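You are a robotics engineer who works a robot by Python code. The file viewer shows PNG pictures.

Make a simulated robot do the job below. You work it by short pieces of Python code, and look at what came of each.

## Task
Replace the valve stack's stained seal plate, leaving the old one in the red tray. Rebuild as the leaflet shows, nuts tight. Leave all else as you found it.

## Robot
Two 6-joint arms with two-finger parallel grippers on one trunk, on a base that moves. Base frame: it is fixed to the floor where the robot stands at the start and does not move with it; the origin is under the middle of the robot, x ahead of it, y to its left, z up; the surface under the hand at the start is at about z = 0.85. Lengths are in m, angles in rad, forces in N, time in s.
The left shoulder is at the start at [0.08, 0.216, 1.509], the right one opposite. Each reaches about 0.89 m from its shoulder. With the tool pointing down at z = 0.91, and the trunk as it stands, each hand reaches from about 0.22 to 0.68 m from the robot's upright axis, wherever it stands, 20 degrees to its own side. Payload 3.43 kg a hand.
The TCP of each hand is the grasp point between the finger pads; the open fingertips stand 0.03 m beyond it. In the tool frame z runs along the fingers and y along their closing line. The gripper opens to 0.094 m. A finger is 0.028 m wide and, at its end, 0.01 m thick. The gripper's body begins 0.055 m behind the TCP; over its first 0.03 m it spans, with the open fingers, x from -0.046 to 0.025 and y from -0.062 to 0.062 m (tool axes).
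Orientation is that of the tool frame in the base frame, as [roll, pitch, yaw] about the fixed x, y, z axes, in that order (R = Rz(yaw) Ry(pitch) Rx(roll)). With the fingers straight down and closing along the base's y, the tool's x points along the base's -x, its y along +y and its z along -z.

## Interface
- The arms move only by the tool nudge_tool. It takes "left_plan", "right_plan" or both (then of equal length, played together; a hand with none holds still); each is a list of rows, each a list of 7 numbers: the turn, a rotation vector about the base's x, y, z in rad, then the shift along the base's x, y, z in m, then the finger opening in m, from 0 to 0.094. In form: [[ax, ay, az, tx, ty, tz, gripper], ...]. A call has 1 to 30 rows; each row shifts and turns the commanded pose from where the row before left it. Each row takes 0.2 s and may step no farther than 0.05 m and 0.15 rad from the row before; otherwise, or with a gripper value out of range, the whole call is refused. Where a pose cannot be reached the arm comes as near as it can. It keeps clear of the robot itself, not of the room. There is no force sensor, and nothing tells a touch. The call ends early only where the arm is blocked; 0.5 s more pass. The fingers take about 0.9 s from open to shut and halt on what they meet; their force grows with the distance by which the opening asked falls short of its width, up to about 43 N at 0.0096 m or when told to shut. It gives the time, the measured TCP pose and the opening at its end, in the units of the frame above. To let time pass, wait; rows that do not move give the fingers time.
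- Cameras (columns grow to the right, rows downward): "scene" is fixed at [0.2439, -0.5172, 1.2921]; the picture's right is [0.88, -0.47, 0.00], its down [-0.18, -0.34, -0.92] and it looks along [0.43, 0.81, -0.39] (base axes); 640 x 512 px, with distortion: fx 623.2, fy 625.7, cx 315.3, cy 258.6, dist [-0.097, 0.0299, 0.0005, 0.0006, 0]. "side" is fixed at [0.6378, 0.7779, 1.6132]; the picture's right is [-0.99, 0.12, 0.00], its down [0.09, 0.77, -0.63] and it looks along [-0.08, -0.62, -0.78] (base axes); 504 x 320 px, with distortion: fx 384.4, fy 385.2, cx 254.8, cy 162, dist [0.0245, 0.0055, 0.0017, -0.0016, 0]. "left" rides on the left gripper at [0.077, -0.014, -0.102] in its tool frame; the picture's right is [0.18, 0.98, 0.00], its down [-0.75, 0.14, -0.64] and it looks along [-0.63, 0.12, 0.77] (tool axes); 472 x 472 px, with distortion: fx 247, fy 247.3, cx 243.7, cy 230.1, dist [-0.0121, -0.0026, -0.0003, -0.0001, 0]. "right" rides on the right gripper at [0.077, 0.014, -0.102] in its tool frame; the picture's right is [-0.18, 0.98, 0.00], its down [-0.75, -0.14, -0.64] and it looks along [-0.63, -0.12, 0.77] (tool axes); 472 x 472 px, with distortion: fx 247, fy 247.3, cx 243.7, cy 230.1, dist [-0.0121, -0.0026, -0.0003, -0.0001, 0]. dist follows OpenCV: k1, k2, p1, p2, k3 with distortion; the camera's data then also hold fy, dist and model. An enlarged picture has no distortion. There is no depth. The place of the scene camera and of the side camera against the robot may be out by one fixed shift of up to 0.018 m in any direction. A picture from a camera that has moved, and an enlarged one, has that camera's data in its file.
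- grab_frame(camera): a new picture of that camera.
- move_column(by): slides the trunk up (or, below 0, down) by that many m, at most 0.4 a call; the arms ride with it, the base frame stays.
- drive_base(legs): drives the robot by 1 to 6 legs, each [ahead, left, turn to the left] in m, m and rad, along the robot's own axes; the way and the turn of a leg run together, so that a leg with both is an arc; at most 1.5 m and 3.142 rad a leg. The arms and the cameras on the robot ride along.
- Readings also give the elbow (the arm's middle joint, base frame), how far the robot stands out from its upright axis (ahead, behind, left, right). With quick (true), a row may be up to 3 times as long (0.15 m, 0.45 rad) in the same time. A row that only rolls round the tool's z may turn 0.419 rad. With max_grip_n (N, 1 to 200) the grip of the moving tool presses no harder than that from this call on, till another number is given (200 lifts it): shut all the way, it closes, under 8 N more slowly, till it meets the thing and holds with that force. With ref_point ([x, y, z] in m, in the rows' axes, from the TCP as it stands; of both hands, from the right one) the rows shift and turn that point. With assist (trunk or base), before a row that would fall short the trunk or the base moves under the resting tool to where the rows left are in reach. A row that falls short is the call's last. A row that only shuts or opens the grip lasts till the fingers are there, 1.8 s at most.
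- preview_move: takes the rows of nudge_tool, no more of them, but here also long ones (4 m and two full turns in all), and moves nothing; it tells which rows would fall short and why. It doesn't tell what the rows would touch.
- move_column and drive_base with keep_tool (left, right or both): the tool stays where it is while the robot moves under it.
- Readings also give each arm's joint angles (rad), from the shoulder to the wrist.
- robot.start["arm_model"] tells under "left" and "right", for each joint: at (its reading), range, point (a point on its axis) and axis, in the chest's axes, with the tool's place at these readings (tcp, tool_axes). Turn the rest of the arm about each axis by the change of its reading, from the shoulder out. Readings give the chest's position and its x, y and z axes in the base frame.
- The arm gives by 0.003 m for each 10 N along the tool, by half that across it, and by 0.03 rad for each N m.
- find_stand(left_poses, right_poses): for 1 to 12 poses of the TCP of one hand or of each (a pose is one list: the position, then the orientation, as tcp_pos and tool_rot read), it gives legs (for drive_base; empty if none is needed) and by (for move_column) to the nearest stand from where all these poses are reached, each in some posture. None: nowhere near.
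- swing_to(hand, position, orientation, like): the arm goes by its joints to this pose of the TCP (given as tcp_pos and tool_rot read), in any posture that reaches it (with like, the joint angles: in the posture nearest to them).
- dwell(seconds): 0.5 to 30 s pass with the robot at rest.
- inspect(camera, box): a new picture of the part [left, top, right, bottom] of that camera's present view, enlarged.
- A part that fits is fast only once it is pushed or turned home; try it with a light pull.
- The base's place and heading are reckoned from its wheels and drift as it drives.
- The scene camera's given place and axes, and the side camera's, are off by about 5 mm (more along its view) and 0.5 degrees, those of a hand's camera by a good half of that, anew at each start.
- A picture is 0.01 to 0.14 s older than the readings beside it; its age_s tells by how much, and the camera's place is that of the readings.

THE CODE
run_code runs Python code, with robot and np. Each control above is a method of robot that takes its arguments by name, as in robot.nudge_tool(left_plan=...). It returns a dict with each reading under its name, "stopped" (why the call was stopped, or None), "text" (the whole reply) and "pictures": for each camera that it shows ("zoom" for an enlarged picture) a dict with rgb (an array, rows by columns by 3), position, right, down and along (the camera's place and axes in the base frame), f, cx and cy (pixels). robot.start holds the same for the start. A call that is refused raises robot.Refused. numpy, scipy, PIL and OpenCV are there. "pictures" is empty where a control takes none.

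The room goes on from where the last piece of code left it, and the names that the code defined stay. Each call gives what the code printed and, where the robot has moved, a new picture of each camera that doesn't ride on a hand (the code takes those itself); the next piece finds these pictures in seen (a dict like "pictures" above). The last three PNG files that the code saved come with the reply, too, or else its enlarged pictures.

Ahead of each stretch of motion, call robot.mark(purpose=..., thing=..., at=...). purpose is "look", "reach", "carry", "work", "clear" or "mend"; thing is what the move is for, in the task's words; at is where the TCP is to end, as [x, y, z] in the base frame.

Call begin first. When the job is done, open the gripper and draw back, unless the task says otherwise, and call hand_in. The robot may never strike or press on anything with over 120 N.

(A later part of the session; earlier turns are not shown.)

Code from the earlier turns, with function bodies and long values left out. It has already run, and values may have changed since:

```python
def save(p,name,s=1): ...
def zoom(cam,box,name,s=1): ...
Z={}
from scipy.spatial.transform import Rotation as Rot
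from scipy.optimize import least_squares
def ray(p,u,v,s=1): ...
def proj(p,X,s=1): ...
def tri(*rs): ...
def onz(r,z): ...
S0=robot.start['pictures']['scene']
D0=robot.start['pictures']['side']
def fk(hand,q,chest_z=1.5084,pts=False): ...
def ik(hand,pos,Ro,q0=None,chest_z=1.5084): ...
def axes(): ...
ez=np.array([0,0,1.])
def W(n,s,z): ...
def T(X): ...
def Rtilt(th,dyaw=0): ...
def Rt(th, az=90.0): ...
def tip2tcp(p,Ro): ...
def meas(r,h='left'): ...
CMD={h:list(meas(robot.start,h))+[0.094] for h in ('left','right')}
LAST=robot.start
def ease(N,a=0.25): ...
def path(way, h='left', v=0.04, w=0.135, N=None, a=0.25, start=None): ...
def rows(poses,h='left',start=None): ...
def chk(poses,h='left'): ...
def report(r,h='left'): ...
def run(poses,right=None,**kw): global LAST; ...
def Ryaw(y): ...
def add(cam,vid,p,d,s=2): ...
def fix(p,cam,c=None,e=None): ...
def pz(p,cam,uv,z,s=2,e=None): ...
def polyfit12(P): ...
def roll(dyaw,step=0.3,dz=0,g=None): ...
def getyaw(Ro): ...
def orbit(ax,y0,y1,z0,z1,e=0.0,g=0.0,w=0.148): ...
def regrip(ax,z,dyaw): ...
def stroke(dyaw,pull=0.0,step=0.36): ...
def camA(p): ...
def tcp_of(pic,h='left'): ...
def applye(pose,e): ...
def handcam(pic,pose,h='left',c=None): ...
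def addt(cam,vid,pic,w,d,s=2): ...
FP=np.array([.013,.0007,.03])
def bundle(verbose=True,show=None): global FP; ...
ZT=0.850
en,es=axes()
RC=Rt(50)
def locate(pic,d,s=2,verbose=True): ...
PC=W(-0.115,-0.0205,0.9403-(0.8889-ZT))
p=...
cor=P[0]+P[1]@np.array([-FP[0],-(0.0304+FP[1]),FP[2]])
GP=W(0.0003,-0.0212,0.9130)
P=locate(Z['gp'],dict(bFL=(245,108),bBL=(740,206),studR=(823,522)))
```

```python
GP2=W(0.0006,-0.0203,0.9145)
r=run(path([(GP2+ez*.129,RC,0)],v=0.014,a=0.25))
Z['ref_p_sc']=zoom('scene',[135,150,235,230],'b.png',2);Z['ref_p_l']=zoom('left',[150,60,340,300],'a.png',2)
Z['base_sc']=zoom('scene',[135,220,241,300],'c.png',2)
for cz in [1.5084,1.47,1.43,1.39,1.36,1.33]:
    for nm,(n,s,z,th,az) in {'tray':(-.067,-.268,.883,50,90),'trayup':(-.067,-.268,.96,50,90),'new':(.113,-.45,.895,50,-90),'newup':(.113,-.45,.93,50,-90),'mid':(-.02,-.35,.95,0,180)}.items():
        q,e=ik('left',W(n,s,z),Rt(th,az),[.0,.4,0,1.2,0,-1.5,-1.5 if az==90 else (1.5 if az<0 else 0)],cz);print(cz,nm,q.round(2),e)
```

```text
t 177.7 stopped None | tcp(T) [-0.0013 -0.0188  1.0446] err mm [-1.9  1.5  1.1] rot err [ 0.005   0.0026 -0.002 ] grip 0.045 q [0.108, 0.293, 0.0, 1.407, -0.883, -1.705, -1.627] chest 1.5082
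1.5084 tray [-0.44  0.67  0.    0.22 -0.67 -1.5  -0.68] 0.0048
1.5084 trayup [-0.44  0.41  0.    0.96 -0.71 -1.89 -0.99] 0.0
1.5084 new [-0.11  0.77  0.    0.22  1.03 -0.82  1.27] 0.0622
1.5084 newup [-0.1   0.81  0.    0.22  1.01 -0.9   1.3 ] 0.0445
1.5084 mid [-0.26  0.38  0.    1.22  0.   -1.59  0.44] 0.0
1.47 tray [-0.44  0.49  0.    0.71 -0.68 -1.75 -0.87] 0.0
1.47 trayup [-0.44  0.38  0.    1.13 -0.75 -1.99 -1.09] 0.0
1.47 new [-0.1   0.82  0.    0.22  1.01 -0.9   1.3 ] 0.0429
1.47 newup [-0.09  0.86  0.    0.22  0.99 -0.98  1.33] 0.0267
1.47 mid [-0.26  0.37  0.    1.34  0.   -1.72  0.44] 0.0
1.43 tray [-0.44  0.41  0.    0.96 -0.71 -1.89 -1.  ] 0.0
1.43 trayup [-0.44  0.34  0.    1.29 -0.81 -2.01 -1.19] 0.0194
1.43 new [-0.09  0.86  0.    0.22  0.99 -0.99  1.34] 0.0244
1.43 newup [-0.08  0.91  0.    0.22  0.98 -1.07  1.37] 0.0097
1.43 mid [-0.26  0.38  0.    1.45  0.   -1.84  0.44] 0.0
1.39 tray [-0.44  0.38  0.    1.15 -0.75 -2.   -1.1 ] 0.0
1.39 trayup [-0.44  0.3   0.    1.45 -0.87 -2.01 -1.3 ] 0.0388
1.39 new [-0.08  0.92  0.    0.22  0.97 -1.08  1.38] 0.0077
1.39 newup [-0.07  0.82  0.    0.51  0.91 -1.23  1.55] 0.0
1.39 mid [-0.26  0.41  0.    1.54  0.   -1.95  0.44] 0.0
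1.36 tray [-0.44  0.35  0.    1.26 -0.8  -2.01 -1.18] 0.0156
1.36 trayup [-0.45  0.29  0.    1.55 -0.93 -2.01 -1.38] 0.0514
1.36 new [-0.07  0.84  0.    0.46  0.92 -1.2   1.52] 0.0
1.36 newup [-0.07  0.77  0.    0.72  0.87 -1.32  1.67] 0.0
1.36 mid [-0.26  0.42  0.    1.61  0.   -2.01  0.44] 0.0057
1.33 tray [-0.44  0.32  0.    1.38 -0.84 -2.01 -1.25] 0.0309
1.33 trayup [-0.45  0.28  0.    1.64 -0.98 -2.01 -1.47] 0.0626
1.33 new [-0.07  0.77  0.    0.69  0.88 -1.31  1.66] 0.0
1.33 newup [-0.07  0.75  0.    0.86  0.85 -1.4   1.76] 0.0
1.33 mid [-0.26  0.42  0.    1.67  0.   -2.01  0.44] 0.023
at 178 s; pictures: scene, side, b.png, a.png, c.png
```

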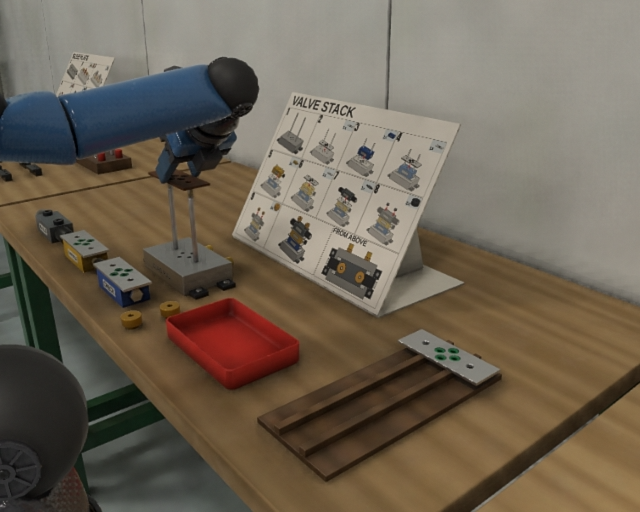

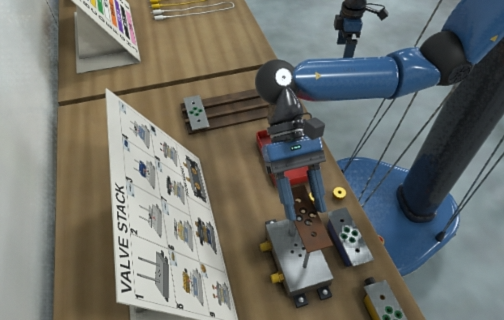

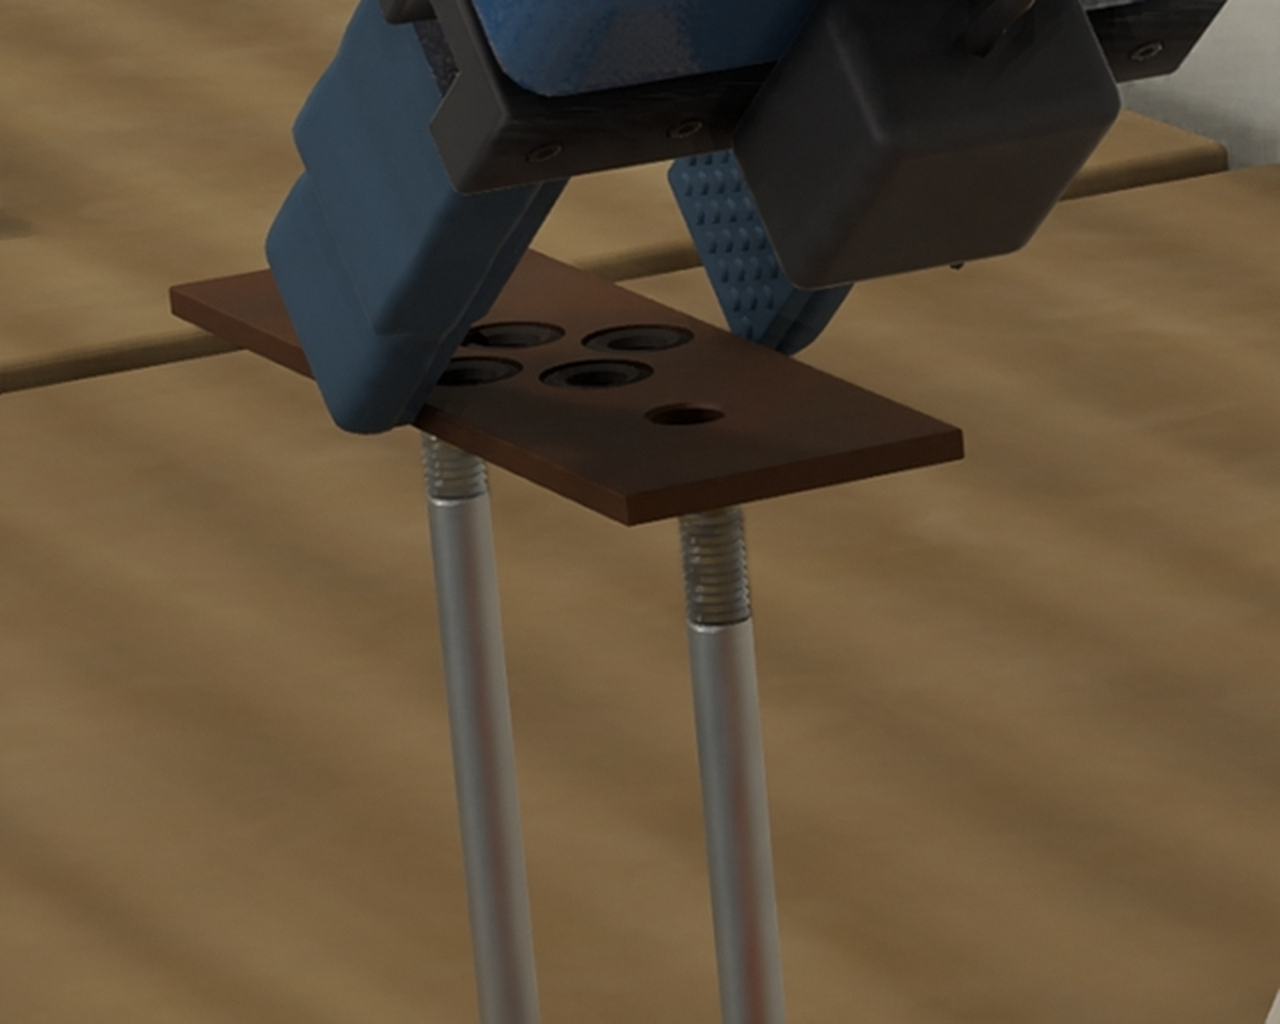

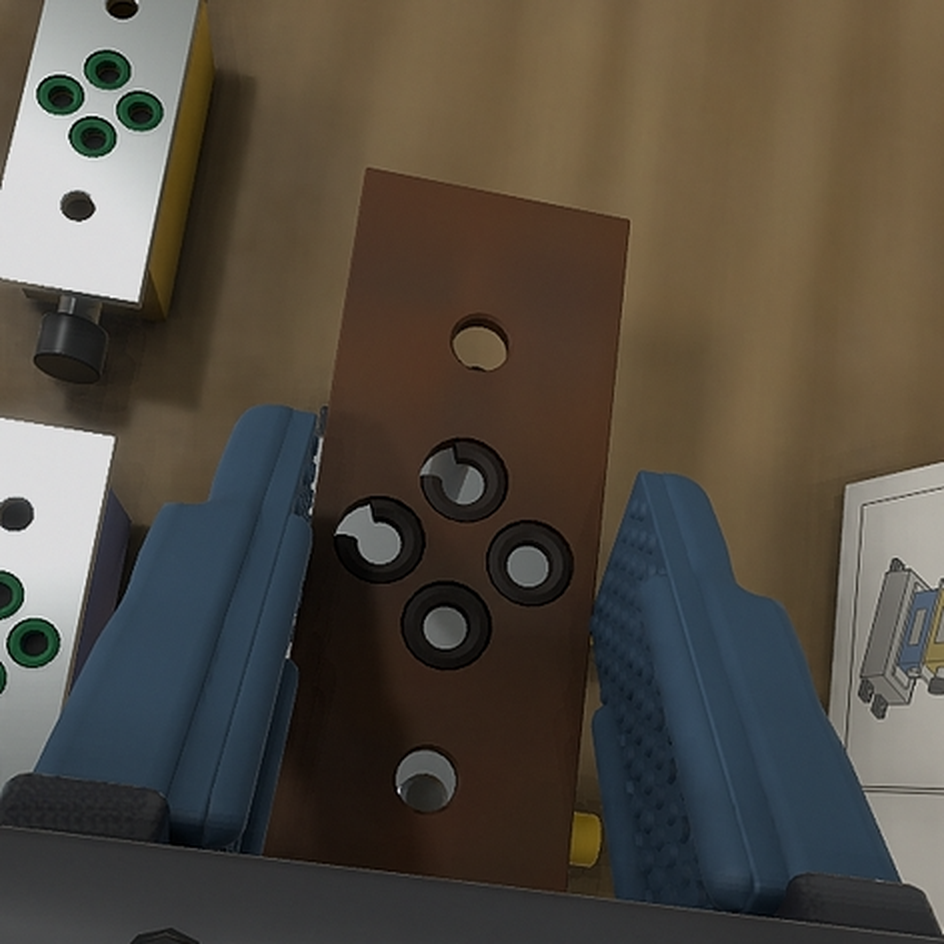

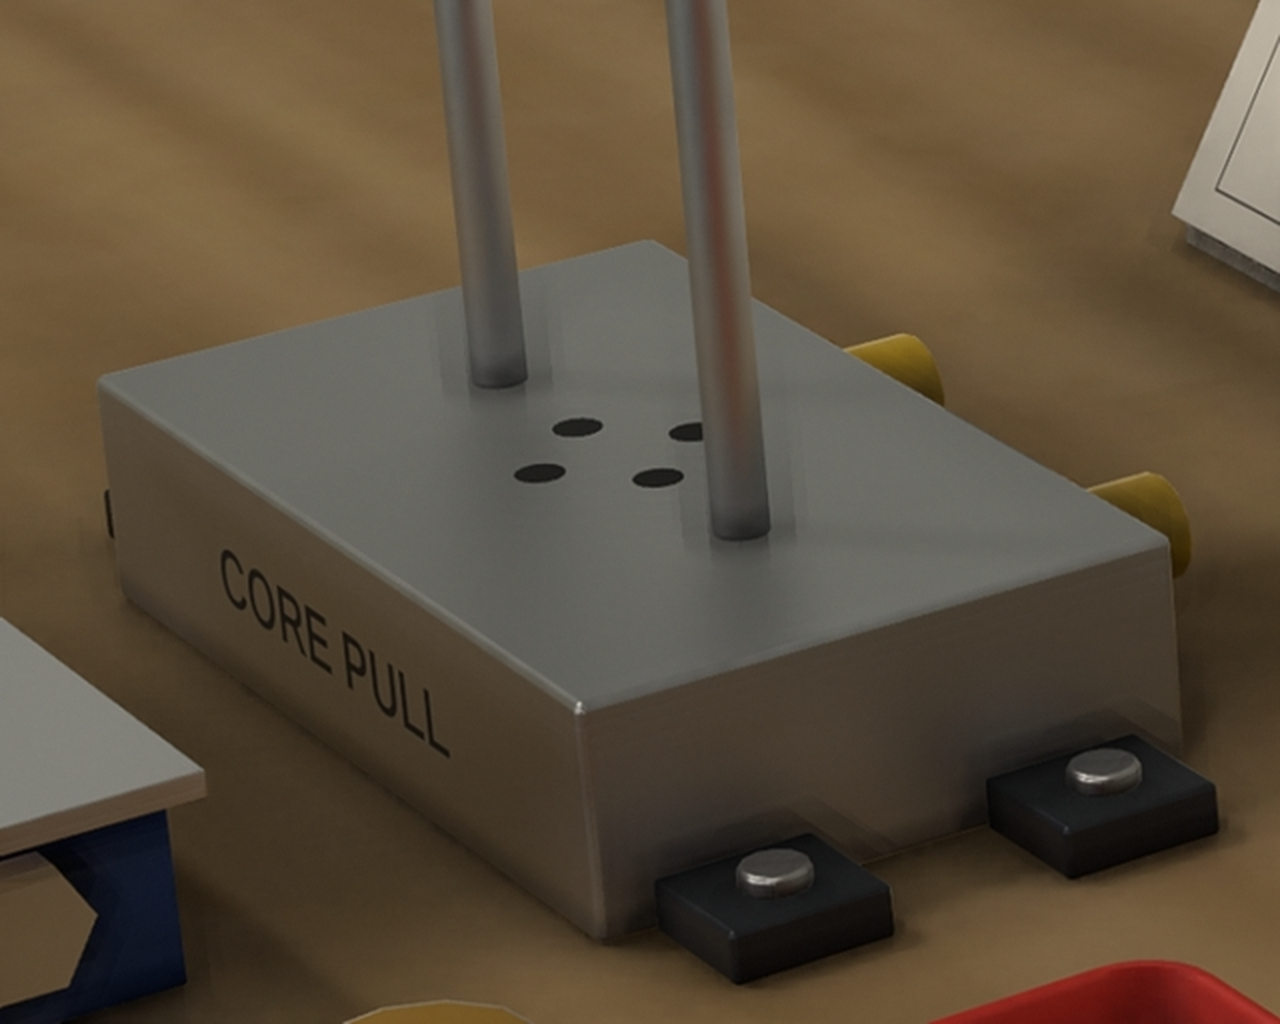

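```python
p=path([(GP2+ez*.136,RC,0,2),(W(-0.03,-0.13,1.04),RC,0),(W(-0.06,-0.24,0.99),RC,0),(W(-0.067,-0.27,0.96),RC,0)],v=0.035,a=0.25)
chk(p);r=run(p)
Vt=robot.grab_frame(camera='left')['pictures']['left'];save(Vt,'a.png',2)
Z['tray_sc']=zoom('scene',[160,270,310,395],'b.png',2)
```

```text
left 12 rows; worst 0.0 at 0 min [-0.44  0.27  0.    0.95 -0.88 -1.95 -1.63] max [ 0.11  0.42  0.    1.44 -0.71 -1.71 -0.99]
t 180.4 stopped None | tcp(T) [-0.0677 -0.2708  0.962 ] err mm [-0.7 -0.8  2. ] rot err [ 0.005   0.0026 -0.002 ] grip 0.045 q [-0.447, 0.419, 0.0, 0.951, -0.716, -1.888, -0.991] chest 1.5082
at 180 s; pictures: scene, side, a.png, b.png
```

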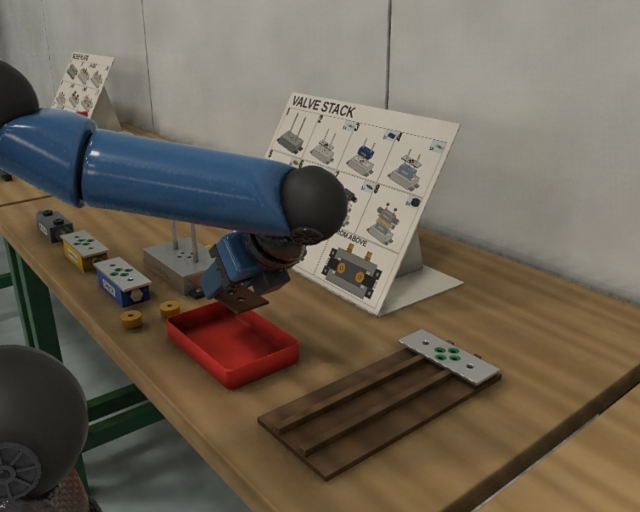

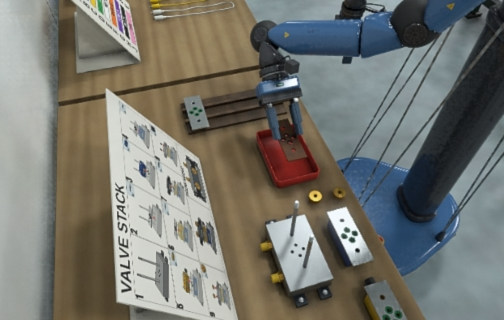

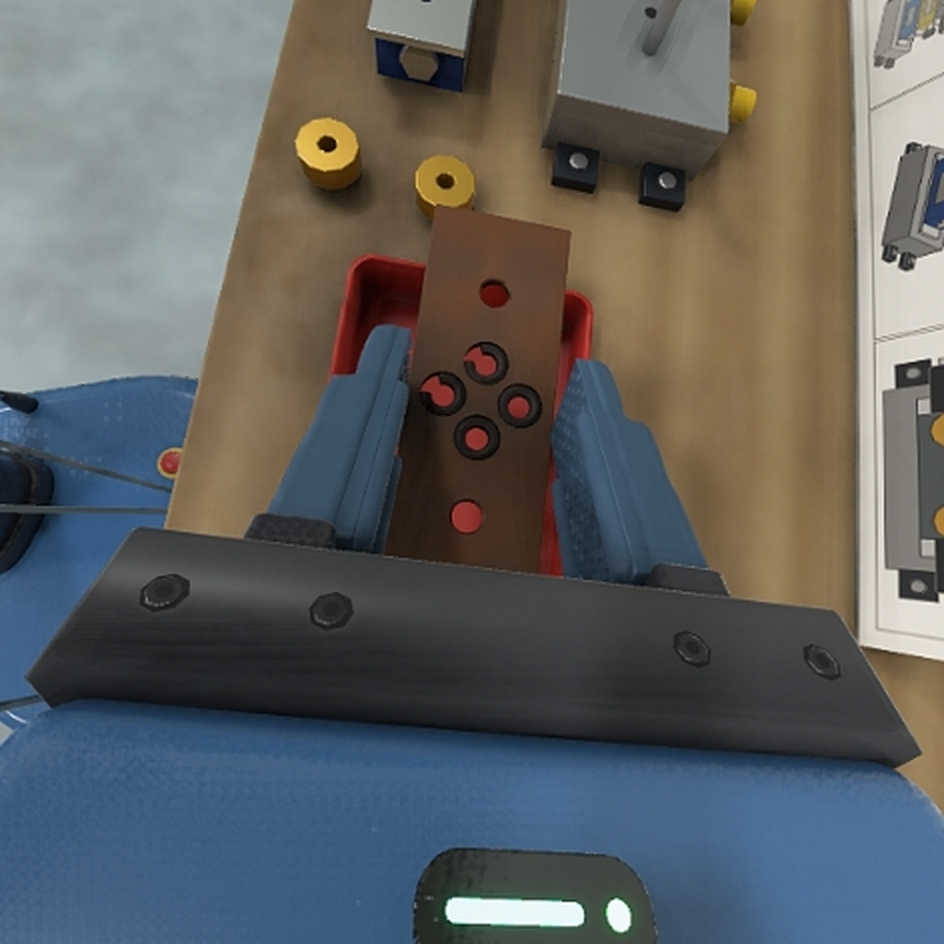

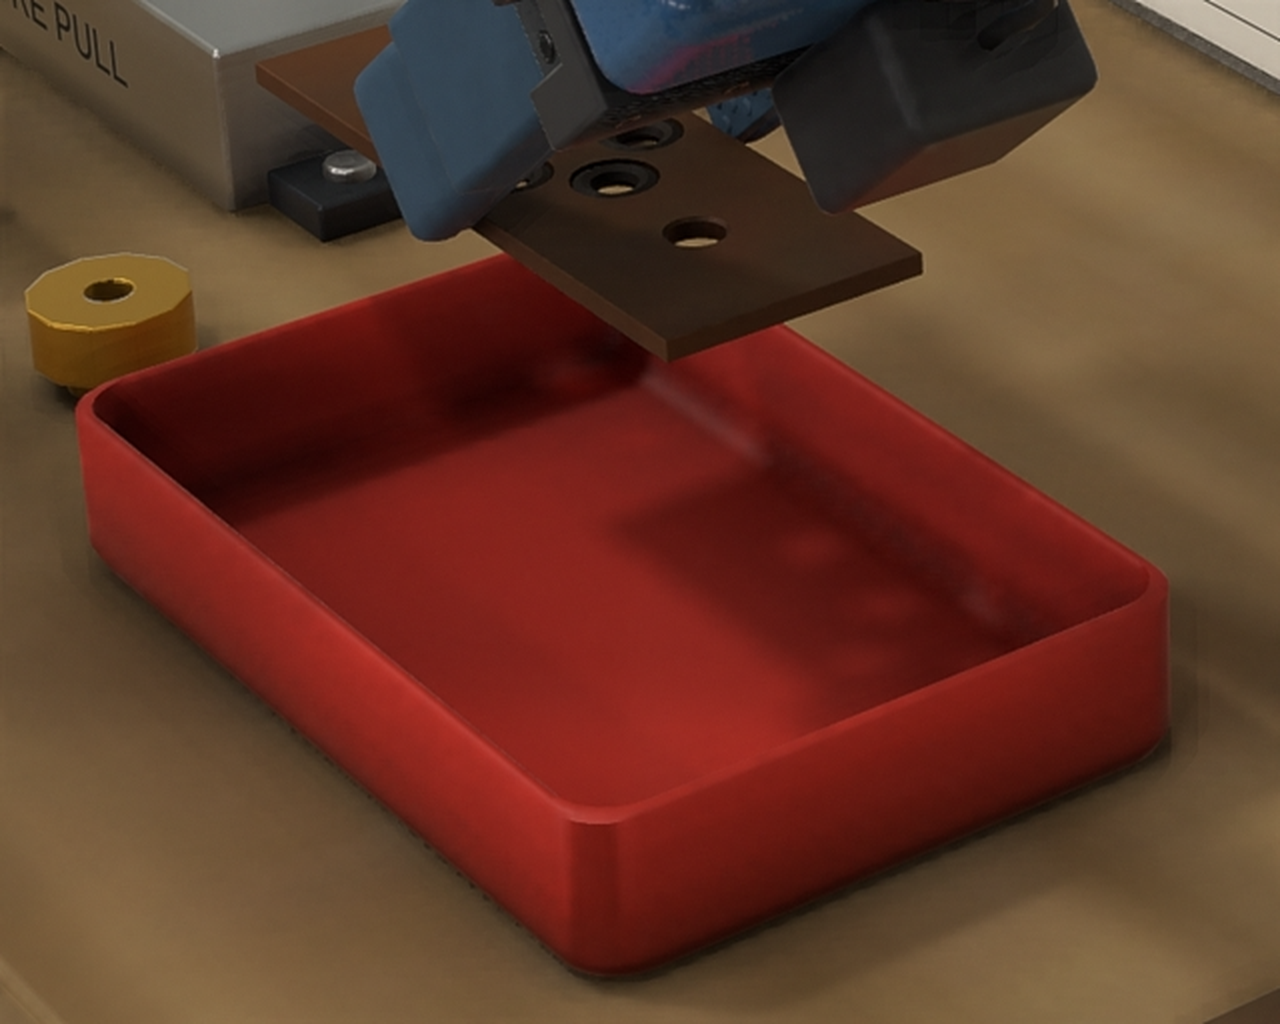

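```python
sc=fix(Z['tray_sc'],'scene')
b=onz(ray(sc,595,974,2),ZT);print('bottom',T(b),'rim',T(tri(ray(sc,595,822,2),(b,ez))[0]))
zr=T(tri(ray(sc,595,822,2),(b,ez))[0])[2]
for uv in [(300,593),(850,720),(950,432),(300,322)]: print(T(onz(ray(sc,*uv,2),zr)))
hc=handcam(Vt,tcp_of(Vt))
for uv in [(400,264),(345,320),(588,330),(575,296)]: print(T(onz(ray(hc,*uv,2),zr)))
```

```text
bottom [-0.1218 -0.3358  0.85  ] rim [-0.1212 -0.3361  0.876 ]
[-0.1225 -0.2513  0.876 ]
[-0.0763 -0.3366  0.876 ]
[-0.0132 -0.2723  0.876 ]
[-0.0781 -0.1687  0.876 ]
[-0.1058 -0.1746  0.876 ]
[-0.1248 -0.2052  0.876 ]
[-0.0173 -0.1903  0.876 ]
[-0.0248 -0.1746  0.876 ]
at 180 s; pictures: none, as the robot has not moved
```

```python
def column(by):
    global LAST
    z0=LAST['chest position'][2]
    r=robot.move_column(by=by);LAST=r
    for h in CMD: CMD[h][0]=CMD[h][0]+ez*by
    report(r);return r
r=column(-0.055)
PTR=W(-0.068,-0.272,0.8828)
r=run(path([(PTR,RC,0)],v=0.007,a=0.3))
zoom('scene',[160,270,310,395],'b.png',2)
Z['tr1']=zoom('left',[150,60,340,300],'a.png',1)
```

```text
t 181.6 stopped None | tcp(T) [-0.0665 -0.2714  0.9057] err mm [ 0.5 -1.4  0.7] rot err [ 0.005   0.0026 -0.002 ] grip 0.045 q [-0.447, 0.419, 0.0, 0.951, -0.716, -1.888, -0.991] chest 1.4529
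t 183.0 stopped None | tcp(T) [-0.0685 -0.2726  0.8833] err mm [-0.5 -0.6  0.5] rot err [ 0.0059  0.0028 -0.002 ] grip 0.045 q [-0.452, 0.456, 0.0, 0.815, -0.695, -1.817, -0.922] chest 1.4529
at 183 s; pictures: scene, side, b.png, a.png
```

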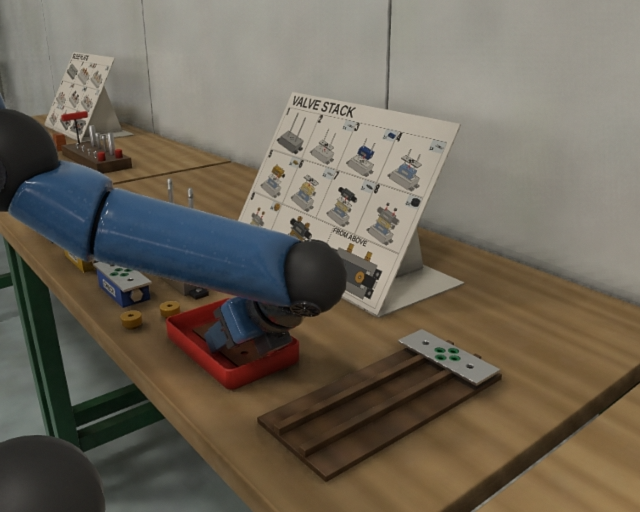

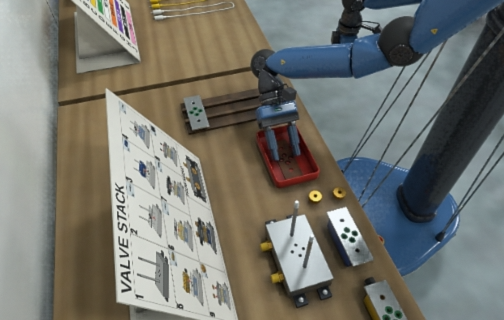

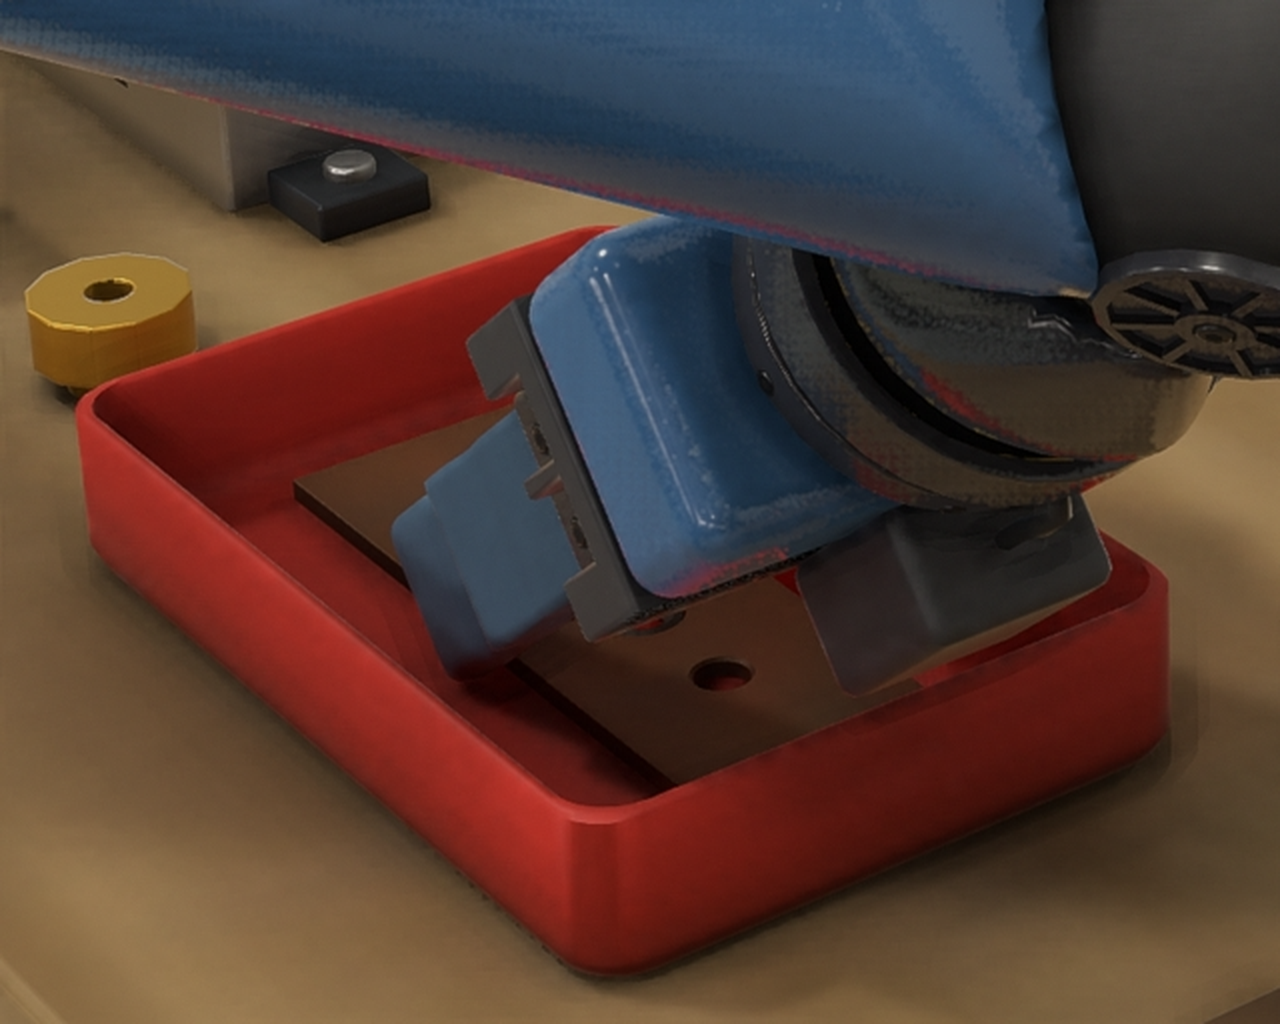

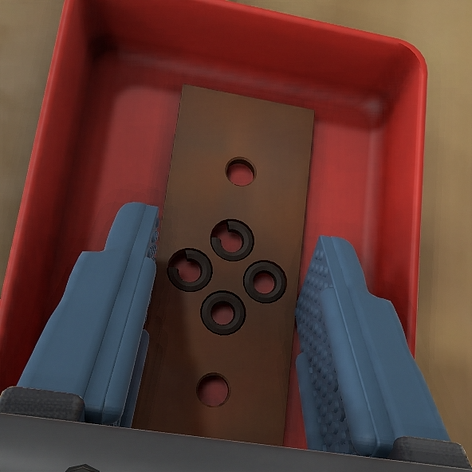

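```python
robot.mark(purpose='clear',thing='stained seal plate',at=list(map(float,PTR+ez*.05)))
r=run([(PTR,RC,0.058)])
RN=Rt(50,270);GN=W(0.113,-0.470+0.0203,0.8968)
def turnway(pa,Ra,pb,Rb,ts,cz,qa0):
    qa,_=ik('left',pa,Ra,qa0,cz);qb,_=ik('left',pb,Rb,[0,.6,0,.8,.9*np.sign(-qa[4]),-1.4,1.6*np.sign(-qa[6])],cz)
    return [fk('left',qa+(qb-qa)*t,cz) for t in ts]
cz=LAST['chest position'][2]
A=PTR+ez*.045;B=W(0.113,-0.445,1.032)
tw=turnway(A,RC,B,RN,[.2,.4,.6,.8],cz,LAST['left_joint angles'])
for q in tw: print(T(q[0]),q[1][:,2])
way=[(A,RC,.06,1.5)]+[(A+(B-A)*t+ez*0.012*np.sin(np.pi*t),q[1],.066) for t,q in zip([.2,.4,.6,.8],tw)]+[(B,RN,.066)]
p=path(way,w=0.147,a=0.12);chk(p);print(robot.preview_move(left_plan=rows(p[:30]))['text'])
```

```text
t 183.8 stopped None | tcp(T) [-0.0684 -0.2729  0.8832] err mm [-0.4 -0.9  0.4] rot err [ 0.0062  0.0015 -0.0035] grip 0.0581 q [-0.452, 0.457, 0.0, 0.813, -0.695, -1.817, -0.92] chest 1.4529
[-0.0464 -0.3057  0.9023] [-0.1838  0.4868 -0.854 ]
[-0.0209 -0.3489  0.8981] [-0.1906  0.1542 -0.9695]
[ 0.0132 -0.3934  0.9189] [-0.1396 -0.1983 -0.9702]
[ 0.0582 -0.4288  0.9647] [-0.0262 -0.5175 -0.8553]
left 29 rows; worst 0.0 at 0 min [-0.45  0.39  0.    0.78 -0.72 -1.99 -1.03] max [-0.07  0.76  0.    1.14  0.86 -1.36  1.7 ]
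every row is in reach
at 184 s; pictures: scene, side
```

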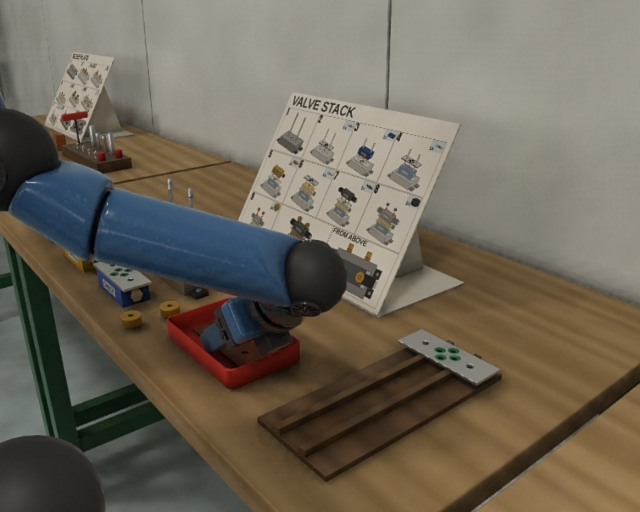

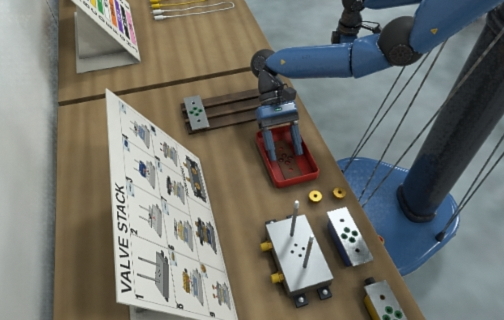

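```python
def gpts(g,extra=None):
    P=[[x,y,z] for x in(-.014,.014) for y in(-g/2-.012,-g/2,g/2,g/2+.012) for z in(.03,-.05)]
    P+=[[x,y,z] for x in(-.025,.025) for y in(-.055,.055) for z in(-.055,-.105)]+[[-.046,y,z] for y in(-.018,.018) for z in(-.055,-.1)]
    P+=[[x,y,z] for x in(.06,.105) for y in(-.035,.005) for z in(-.09,-.135)]
    P+=[[.06*np.cos(a),.06*np.sin(a),z] for a in np.arange(0,6.28,.785) for z in(-.17,-.24)]
    return np.array(P+([] if extra is None else list(extra)))
def clear(poses,extra=None):
    zs=[];lf=[];st=[]
    for p,Ro,g in poses:
        X=np.array([T(x) for x in p+gpts(max(g,.046),extra)@Ro.T]);zs.append(X[:,2].min())
        m=X[:,1]>-0.335;lf.append(((0.147+(X[m,2]-.85)*.53-X[m,0])*.88).min() if m.any() else 1)
        st.append(min(np.sqrt(X[:,0]**2+(X[:,1]-s)**2+np.maximum(0,X[:,2]-1.009)**2).min() for s in(-.036,.036)))
    print('lowest',np.round(zs,3));print('leaflet',round(min(lf),3),'studs',np.round(st,3))
clear(p)
robot.mark(purpose='reach',thing='new seal plate',at=list(map(float,GN)))
r=run(p)
Vn=robot.grab_frame(camera='left')['pictures']['left'];save(Vn,'a.png',2)
```

```text
lowest [0.857 0.871 0.891 0.902 0.906 0.909 0.912 0.916 0.922 0.929 0.935 0.942 0.949 0.956 0.96  0.962 0.964 0.965 0.967 0.97  0.972 0.975 0.979 0.984
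 0.989 0.994 0.998 1.001 1.002]
leaflet 0.113 studs [0.206 0.206 0.206 0.205 0.207 0.213 0.22  0.225 0.23  0.236 0.243 0.251 0.26  0.266 0.271 0.277 0.281 0.284 0.284 0.285 0.286 0.283 0.28  0.274
 0.267 0.26  0.257 0.256 0.255]
t 190.1 stopped None | tcp(T) [ 0.1131 -0.4458  1.0339] err mm [ 0.1 -0.8  1.9] rot err [-0.0014 -0.0052  0.0015] grip 0.0657 q [-0.066, 0.749, 0.0, 0.785, 0.866, -1.354, 1.7] chest 1.4529
at 190 s; pictures: scene, side, a.png
```

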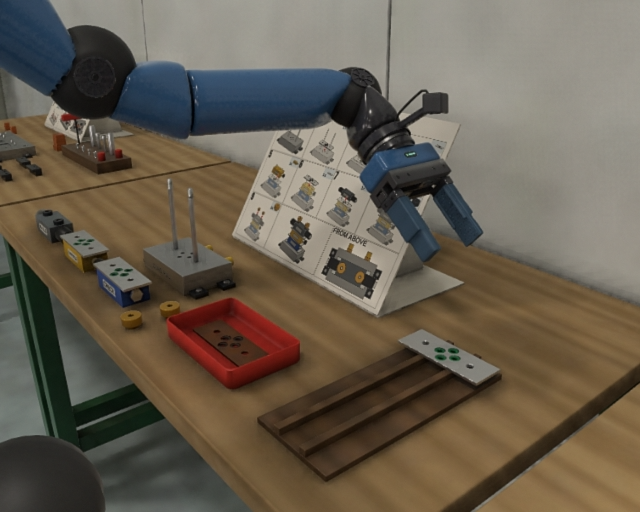

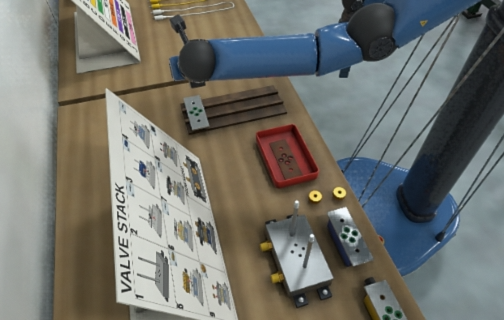

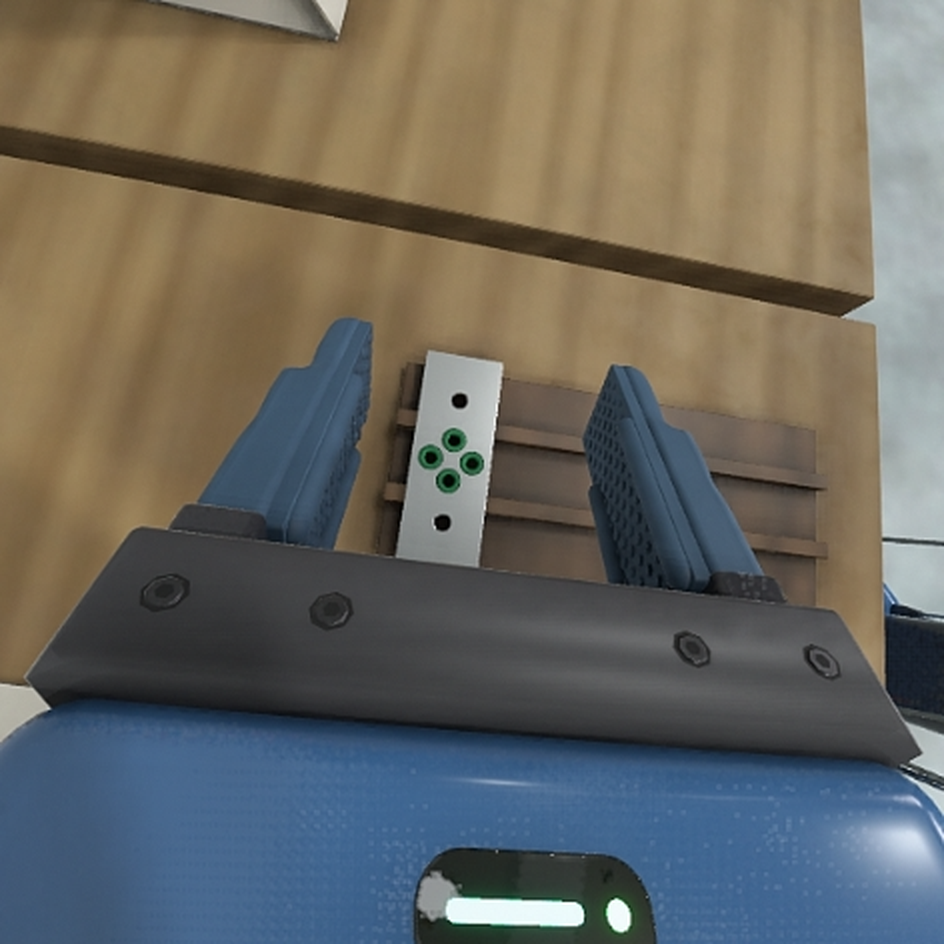

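```python
r=column(-0.11)
Z['n_o']=zoom('left',[150,60,340,300],'a.png',2)
Z['n_sc']=zoom('scene',[395,305,505,393],'b.png',2)
```

```text
t 192.0 stopped None | tcp(T) [ 0.1134 -0.4456  0.9243] err mm [ 0.4 -0.6  2.3] rot err [-0.0011 -0.0071 -0.0002] grip 0.0657 q [-0.066, 0.752, 0.0, 0.78, 0.866, -1.353, 1.696] chest 1.3445
at 192 s; pictures: scene, side, a.png, b.png
```

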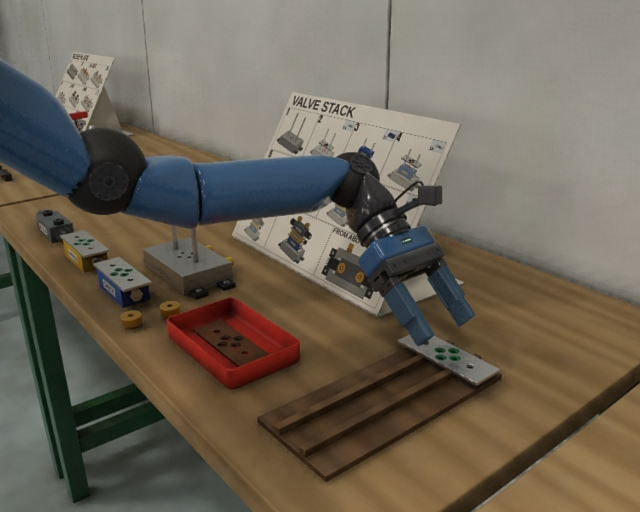

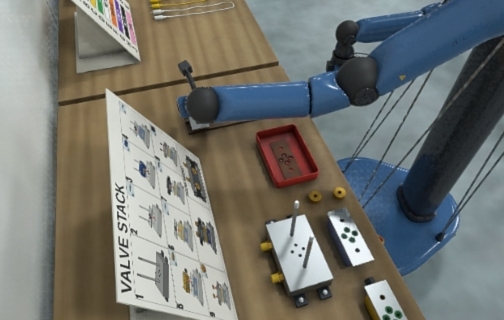

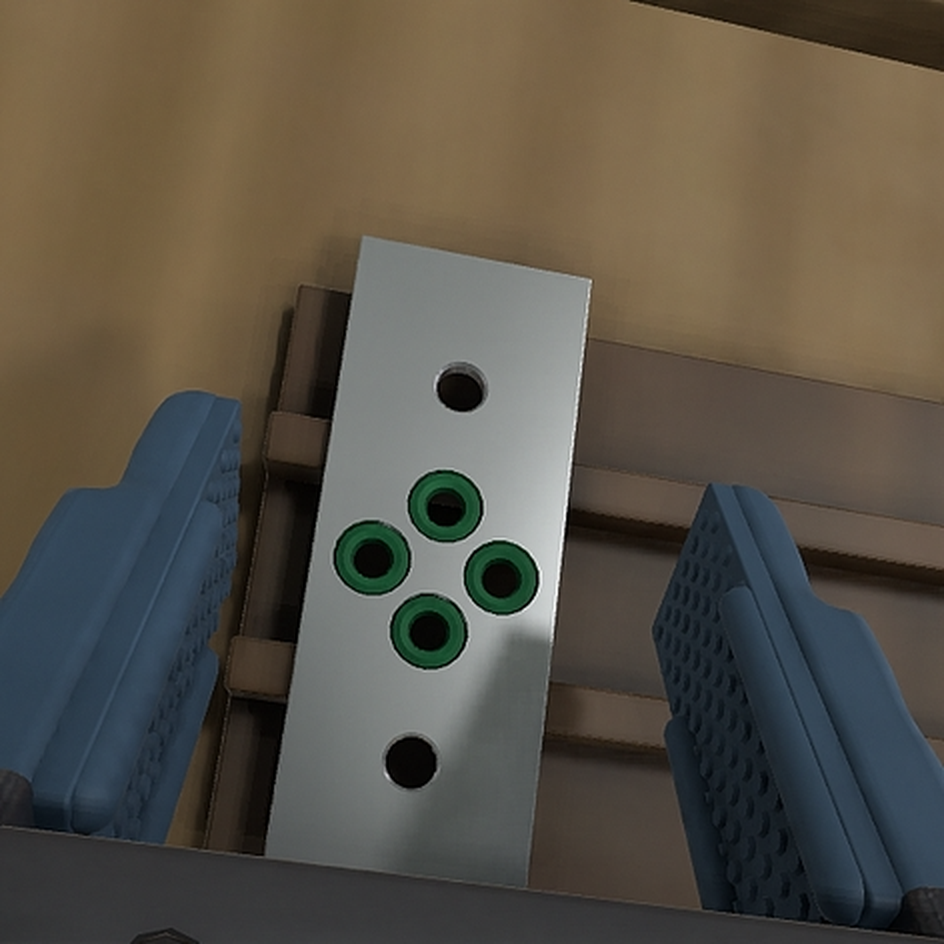

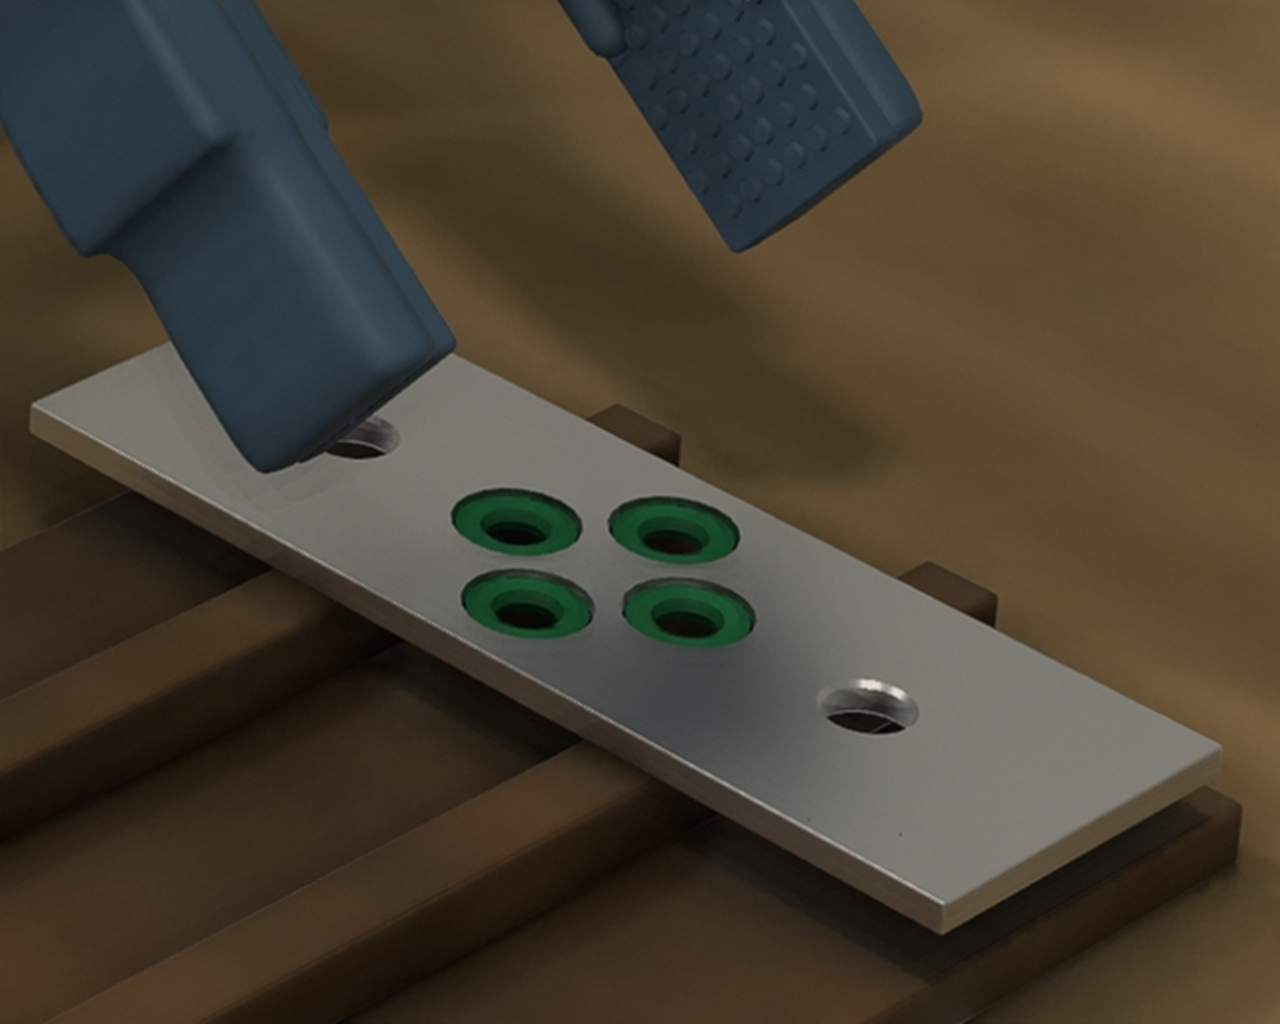

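```python
FE=dict(hf=(0,.036),hn=(0,-.036),rf=(0,.012),rn=(0,-.012),rl=(-.012,0),rr=(.012,0),cl=(-.0228,.0637),cr=(.0228,.0637))
def inhand(pic,d,th,s=2,tilt=0.004,FE=FE):
    # pose of the TCP in the frame of the part's top face (x: closing line, y: away from the wrist, z: up)
    t=np.radians(th);R0_=np.stack([[0,np.cos(t),np.sin(t)],[1,0,0],[0,np.sin(t),-np.cos(t)]],1)
    X=np.array([(list(FE[k])+[0])[:3] for k in d]);U=np.array(list(d.values()),float)
    f=lambda e:np.r_[((proj(handcam(pic,(e[:3],Rot.from_rotvec(e[3:]).as_matrix()@R0_)),X,s)-U)/1.2).ravel(),e[3:5]/tilt]
    so=least_squares(f,[0,-.02,.025,0,0,0],x_scale=1e-3)
    print('tcp in part mm',(so.x[:3]*1e3).round(1),'rot mrad',(so.x[3:]*1e3).round(1),'res',np.abs(so.fun[:-2]*1.2).max().round(1));return so.x
e_old=inhand(Z['ref_p_l'],dict(hf=(481,342),hn=(426,779),rf=(464,480),rn=(446,625),rl=(379,540),rr=(529,563),cl=(366,168),cr=(630,219)),50)
e_chk=inhand(Z['ref_c_l'],dict(hf=(492,313),hn=(435,779),rf=(474,459),rn=(454,614),rl=(383,522),rr=(544,548),cl=(370,128),cr=(649,184)),50)
e_thr=inhand(Z['ref_t_l'],dict(hf=(516,217),hn=(416,836),rf=(480,435),rn=(447,641),rl=(361,523),rr=(564,555)),30)
e=inhand(Z['n_o'],dict(hf=(462,386),hn=(412,762),rf=(445,506),rn=(429,631),rl=(372,557),rr=(501,578),cl=(363,236),cr=(591,279)),50)
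print(T(CMD['left'][0]))
```

```text
tcp in part mm [  0.2 -20.4  26. ] rot mrad [-0.3  2.2 -1.9] res 1.1
tcp in part mm [ -0.  -19.9  16. ] rot mrad [ 0.7  1.7 -1.7] res 1.0
tcp in part mm [ 0.1 -9.  13. ] rot mrad [ 0.4 -0.1  0.6] res 0.6
tcp in part mm [  0.8 -24.9  51.4] rot mrad [0.5 1.3 1.6] res 1.4
[ 0.113 -0.445  0.922]
at 192 s; pictures: none, as the robot has not moved
```

```python
GN=W(0.1137,-0.4495,0.8955)
r=run(path([(GN,RN,.056)],v=0.007,a=0.3)+[(GN,RN,0)])
Z['n_g']=zoom('left',[150,60,340,300],'a.png',2)
Z['n_sc2']=zoom('scene',[395,305,505,393],'b.png',2)
```

```text
t 194.5 stopped None | tcp(T) [ 0.1125 -0.4504  0.8958] err mm [-1.2 -0.9  0.3] rot err [-0.0039 -0.003  -0.0046] grip 0.0449 q [-0.073, 0.794, 0.0, 0.611, 0.892, -1.269, 1.6] chest 1.3444
at 195 s; pictures: scene, side, a.png, b.png
```

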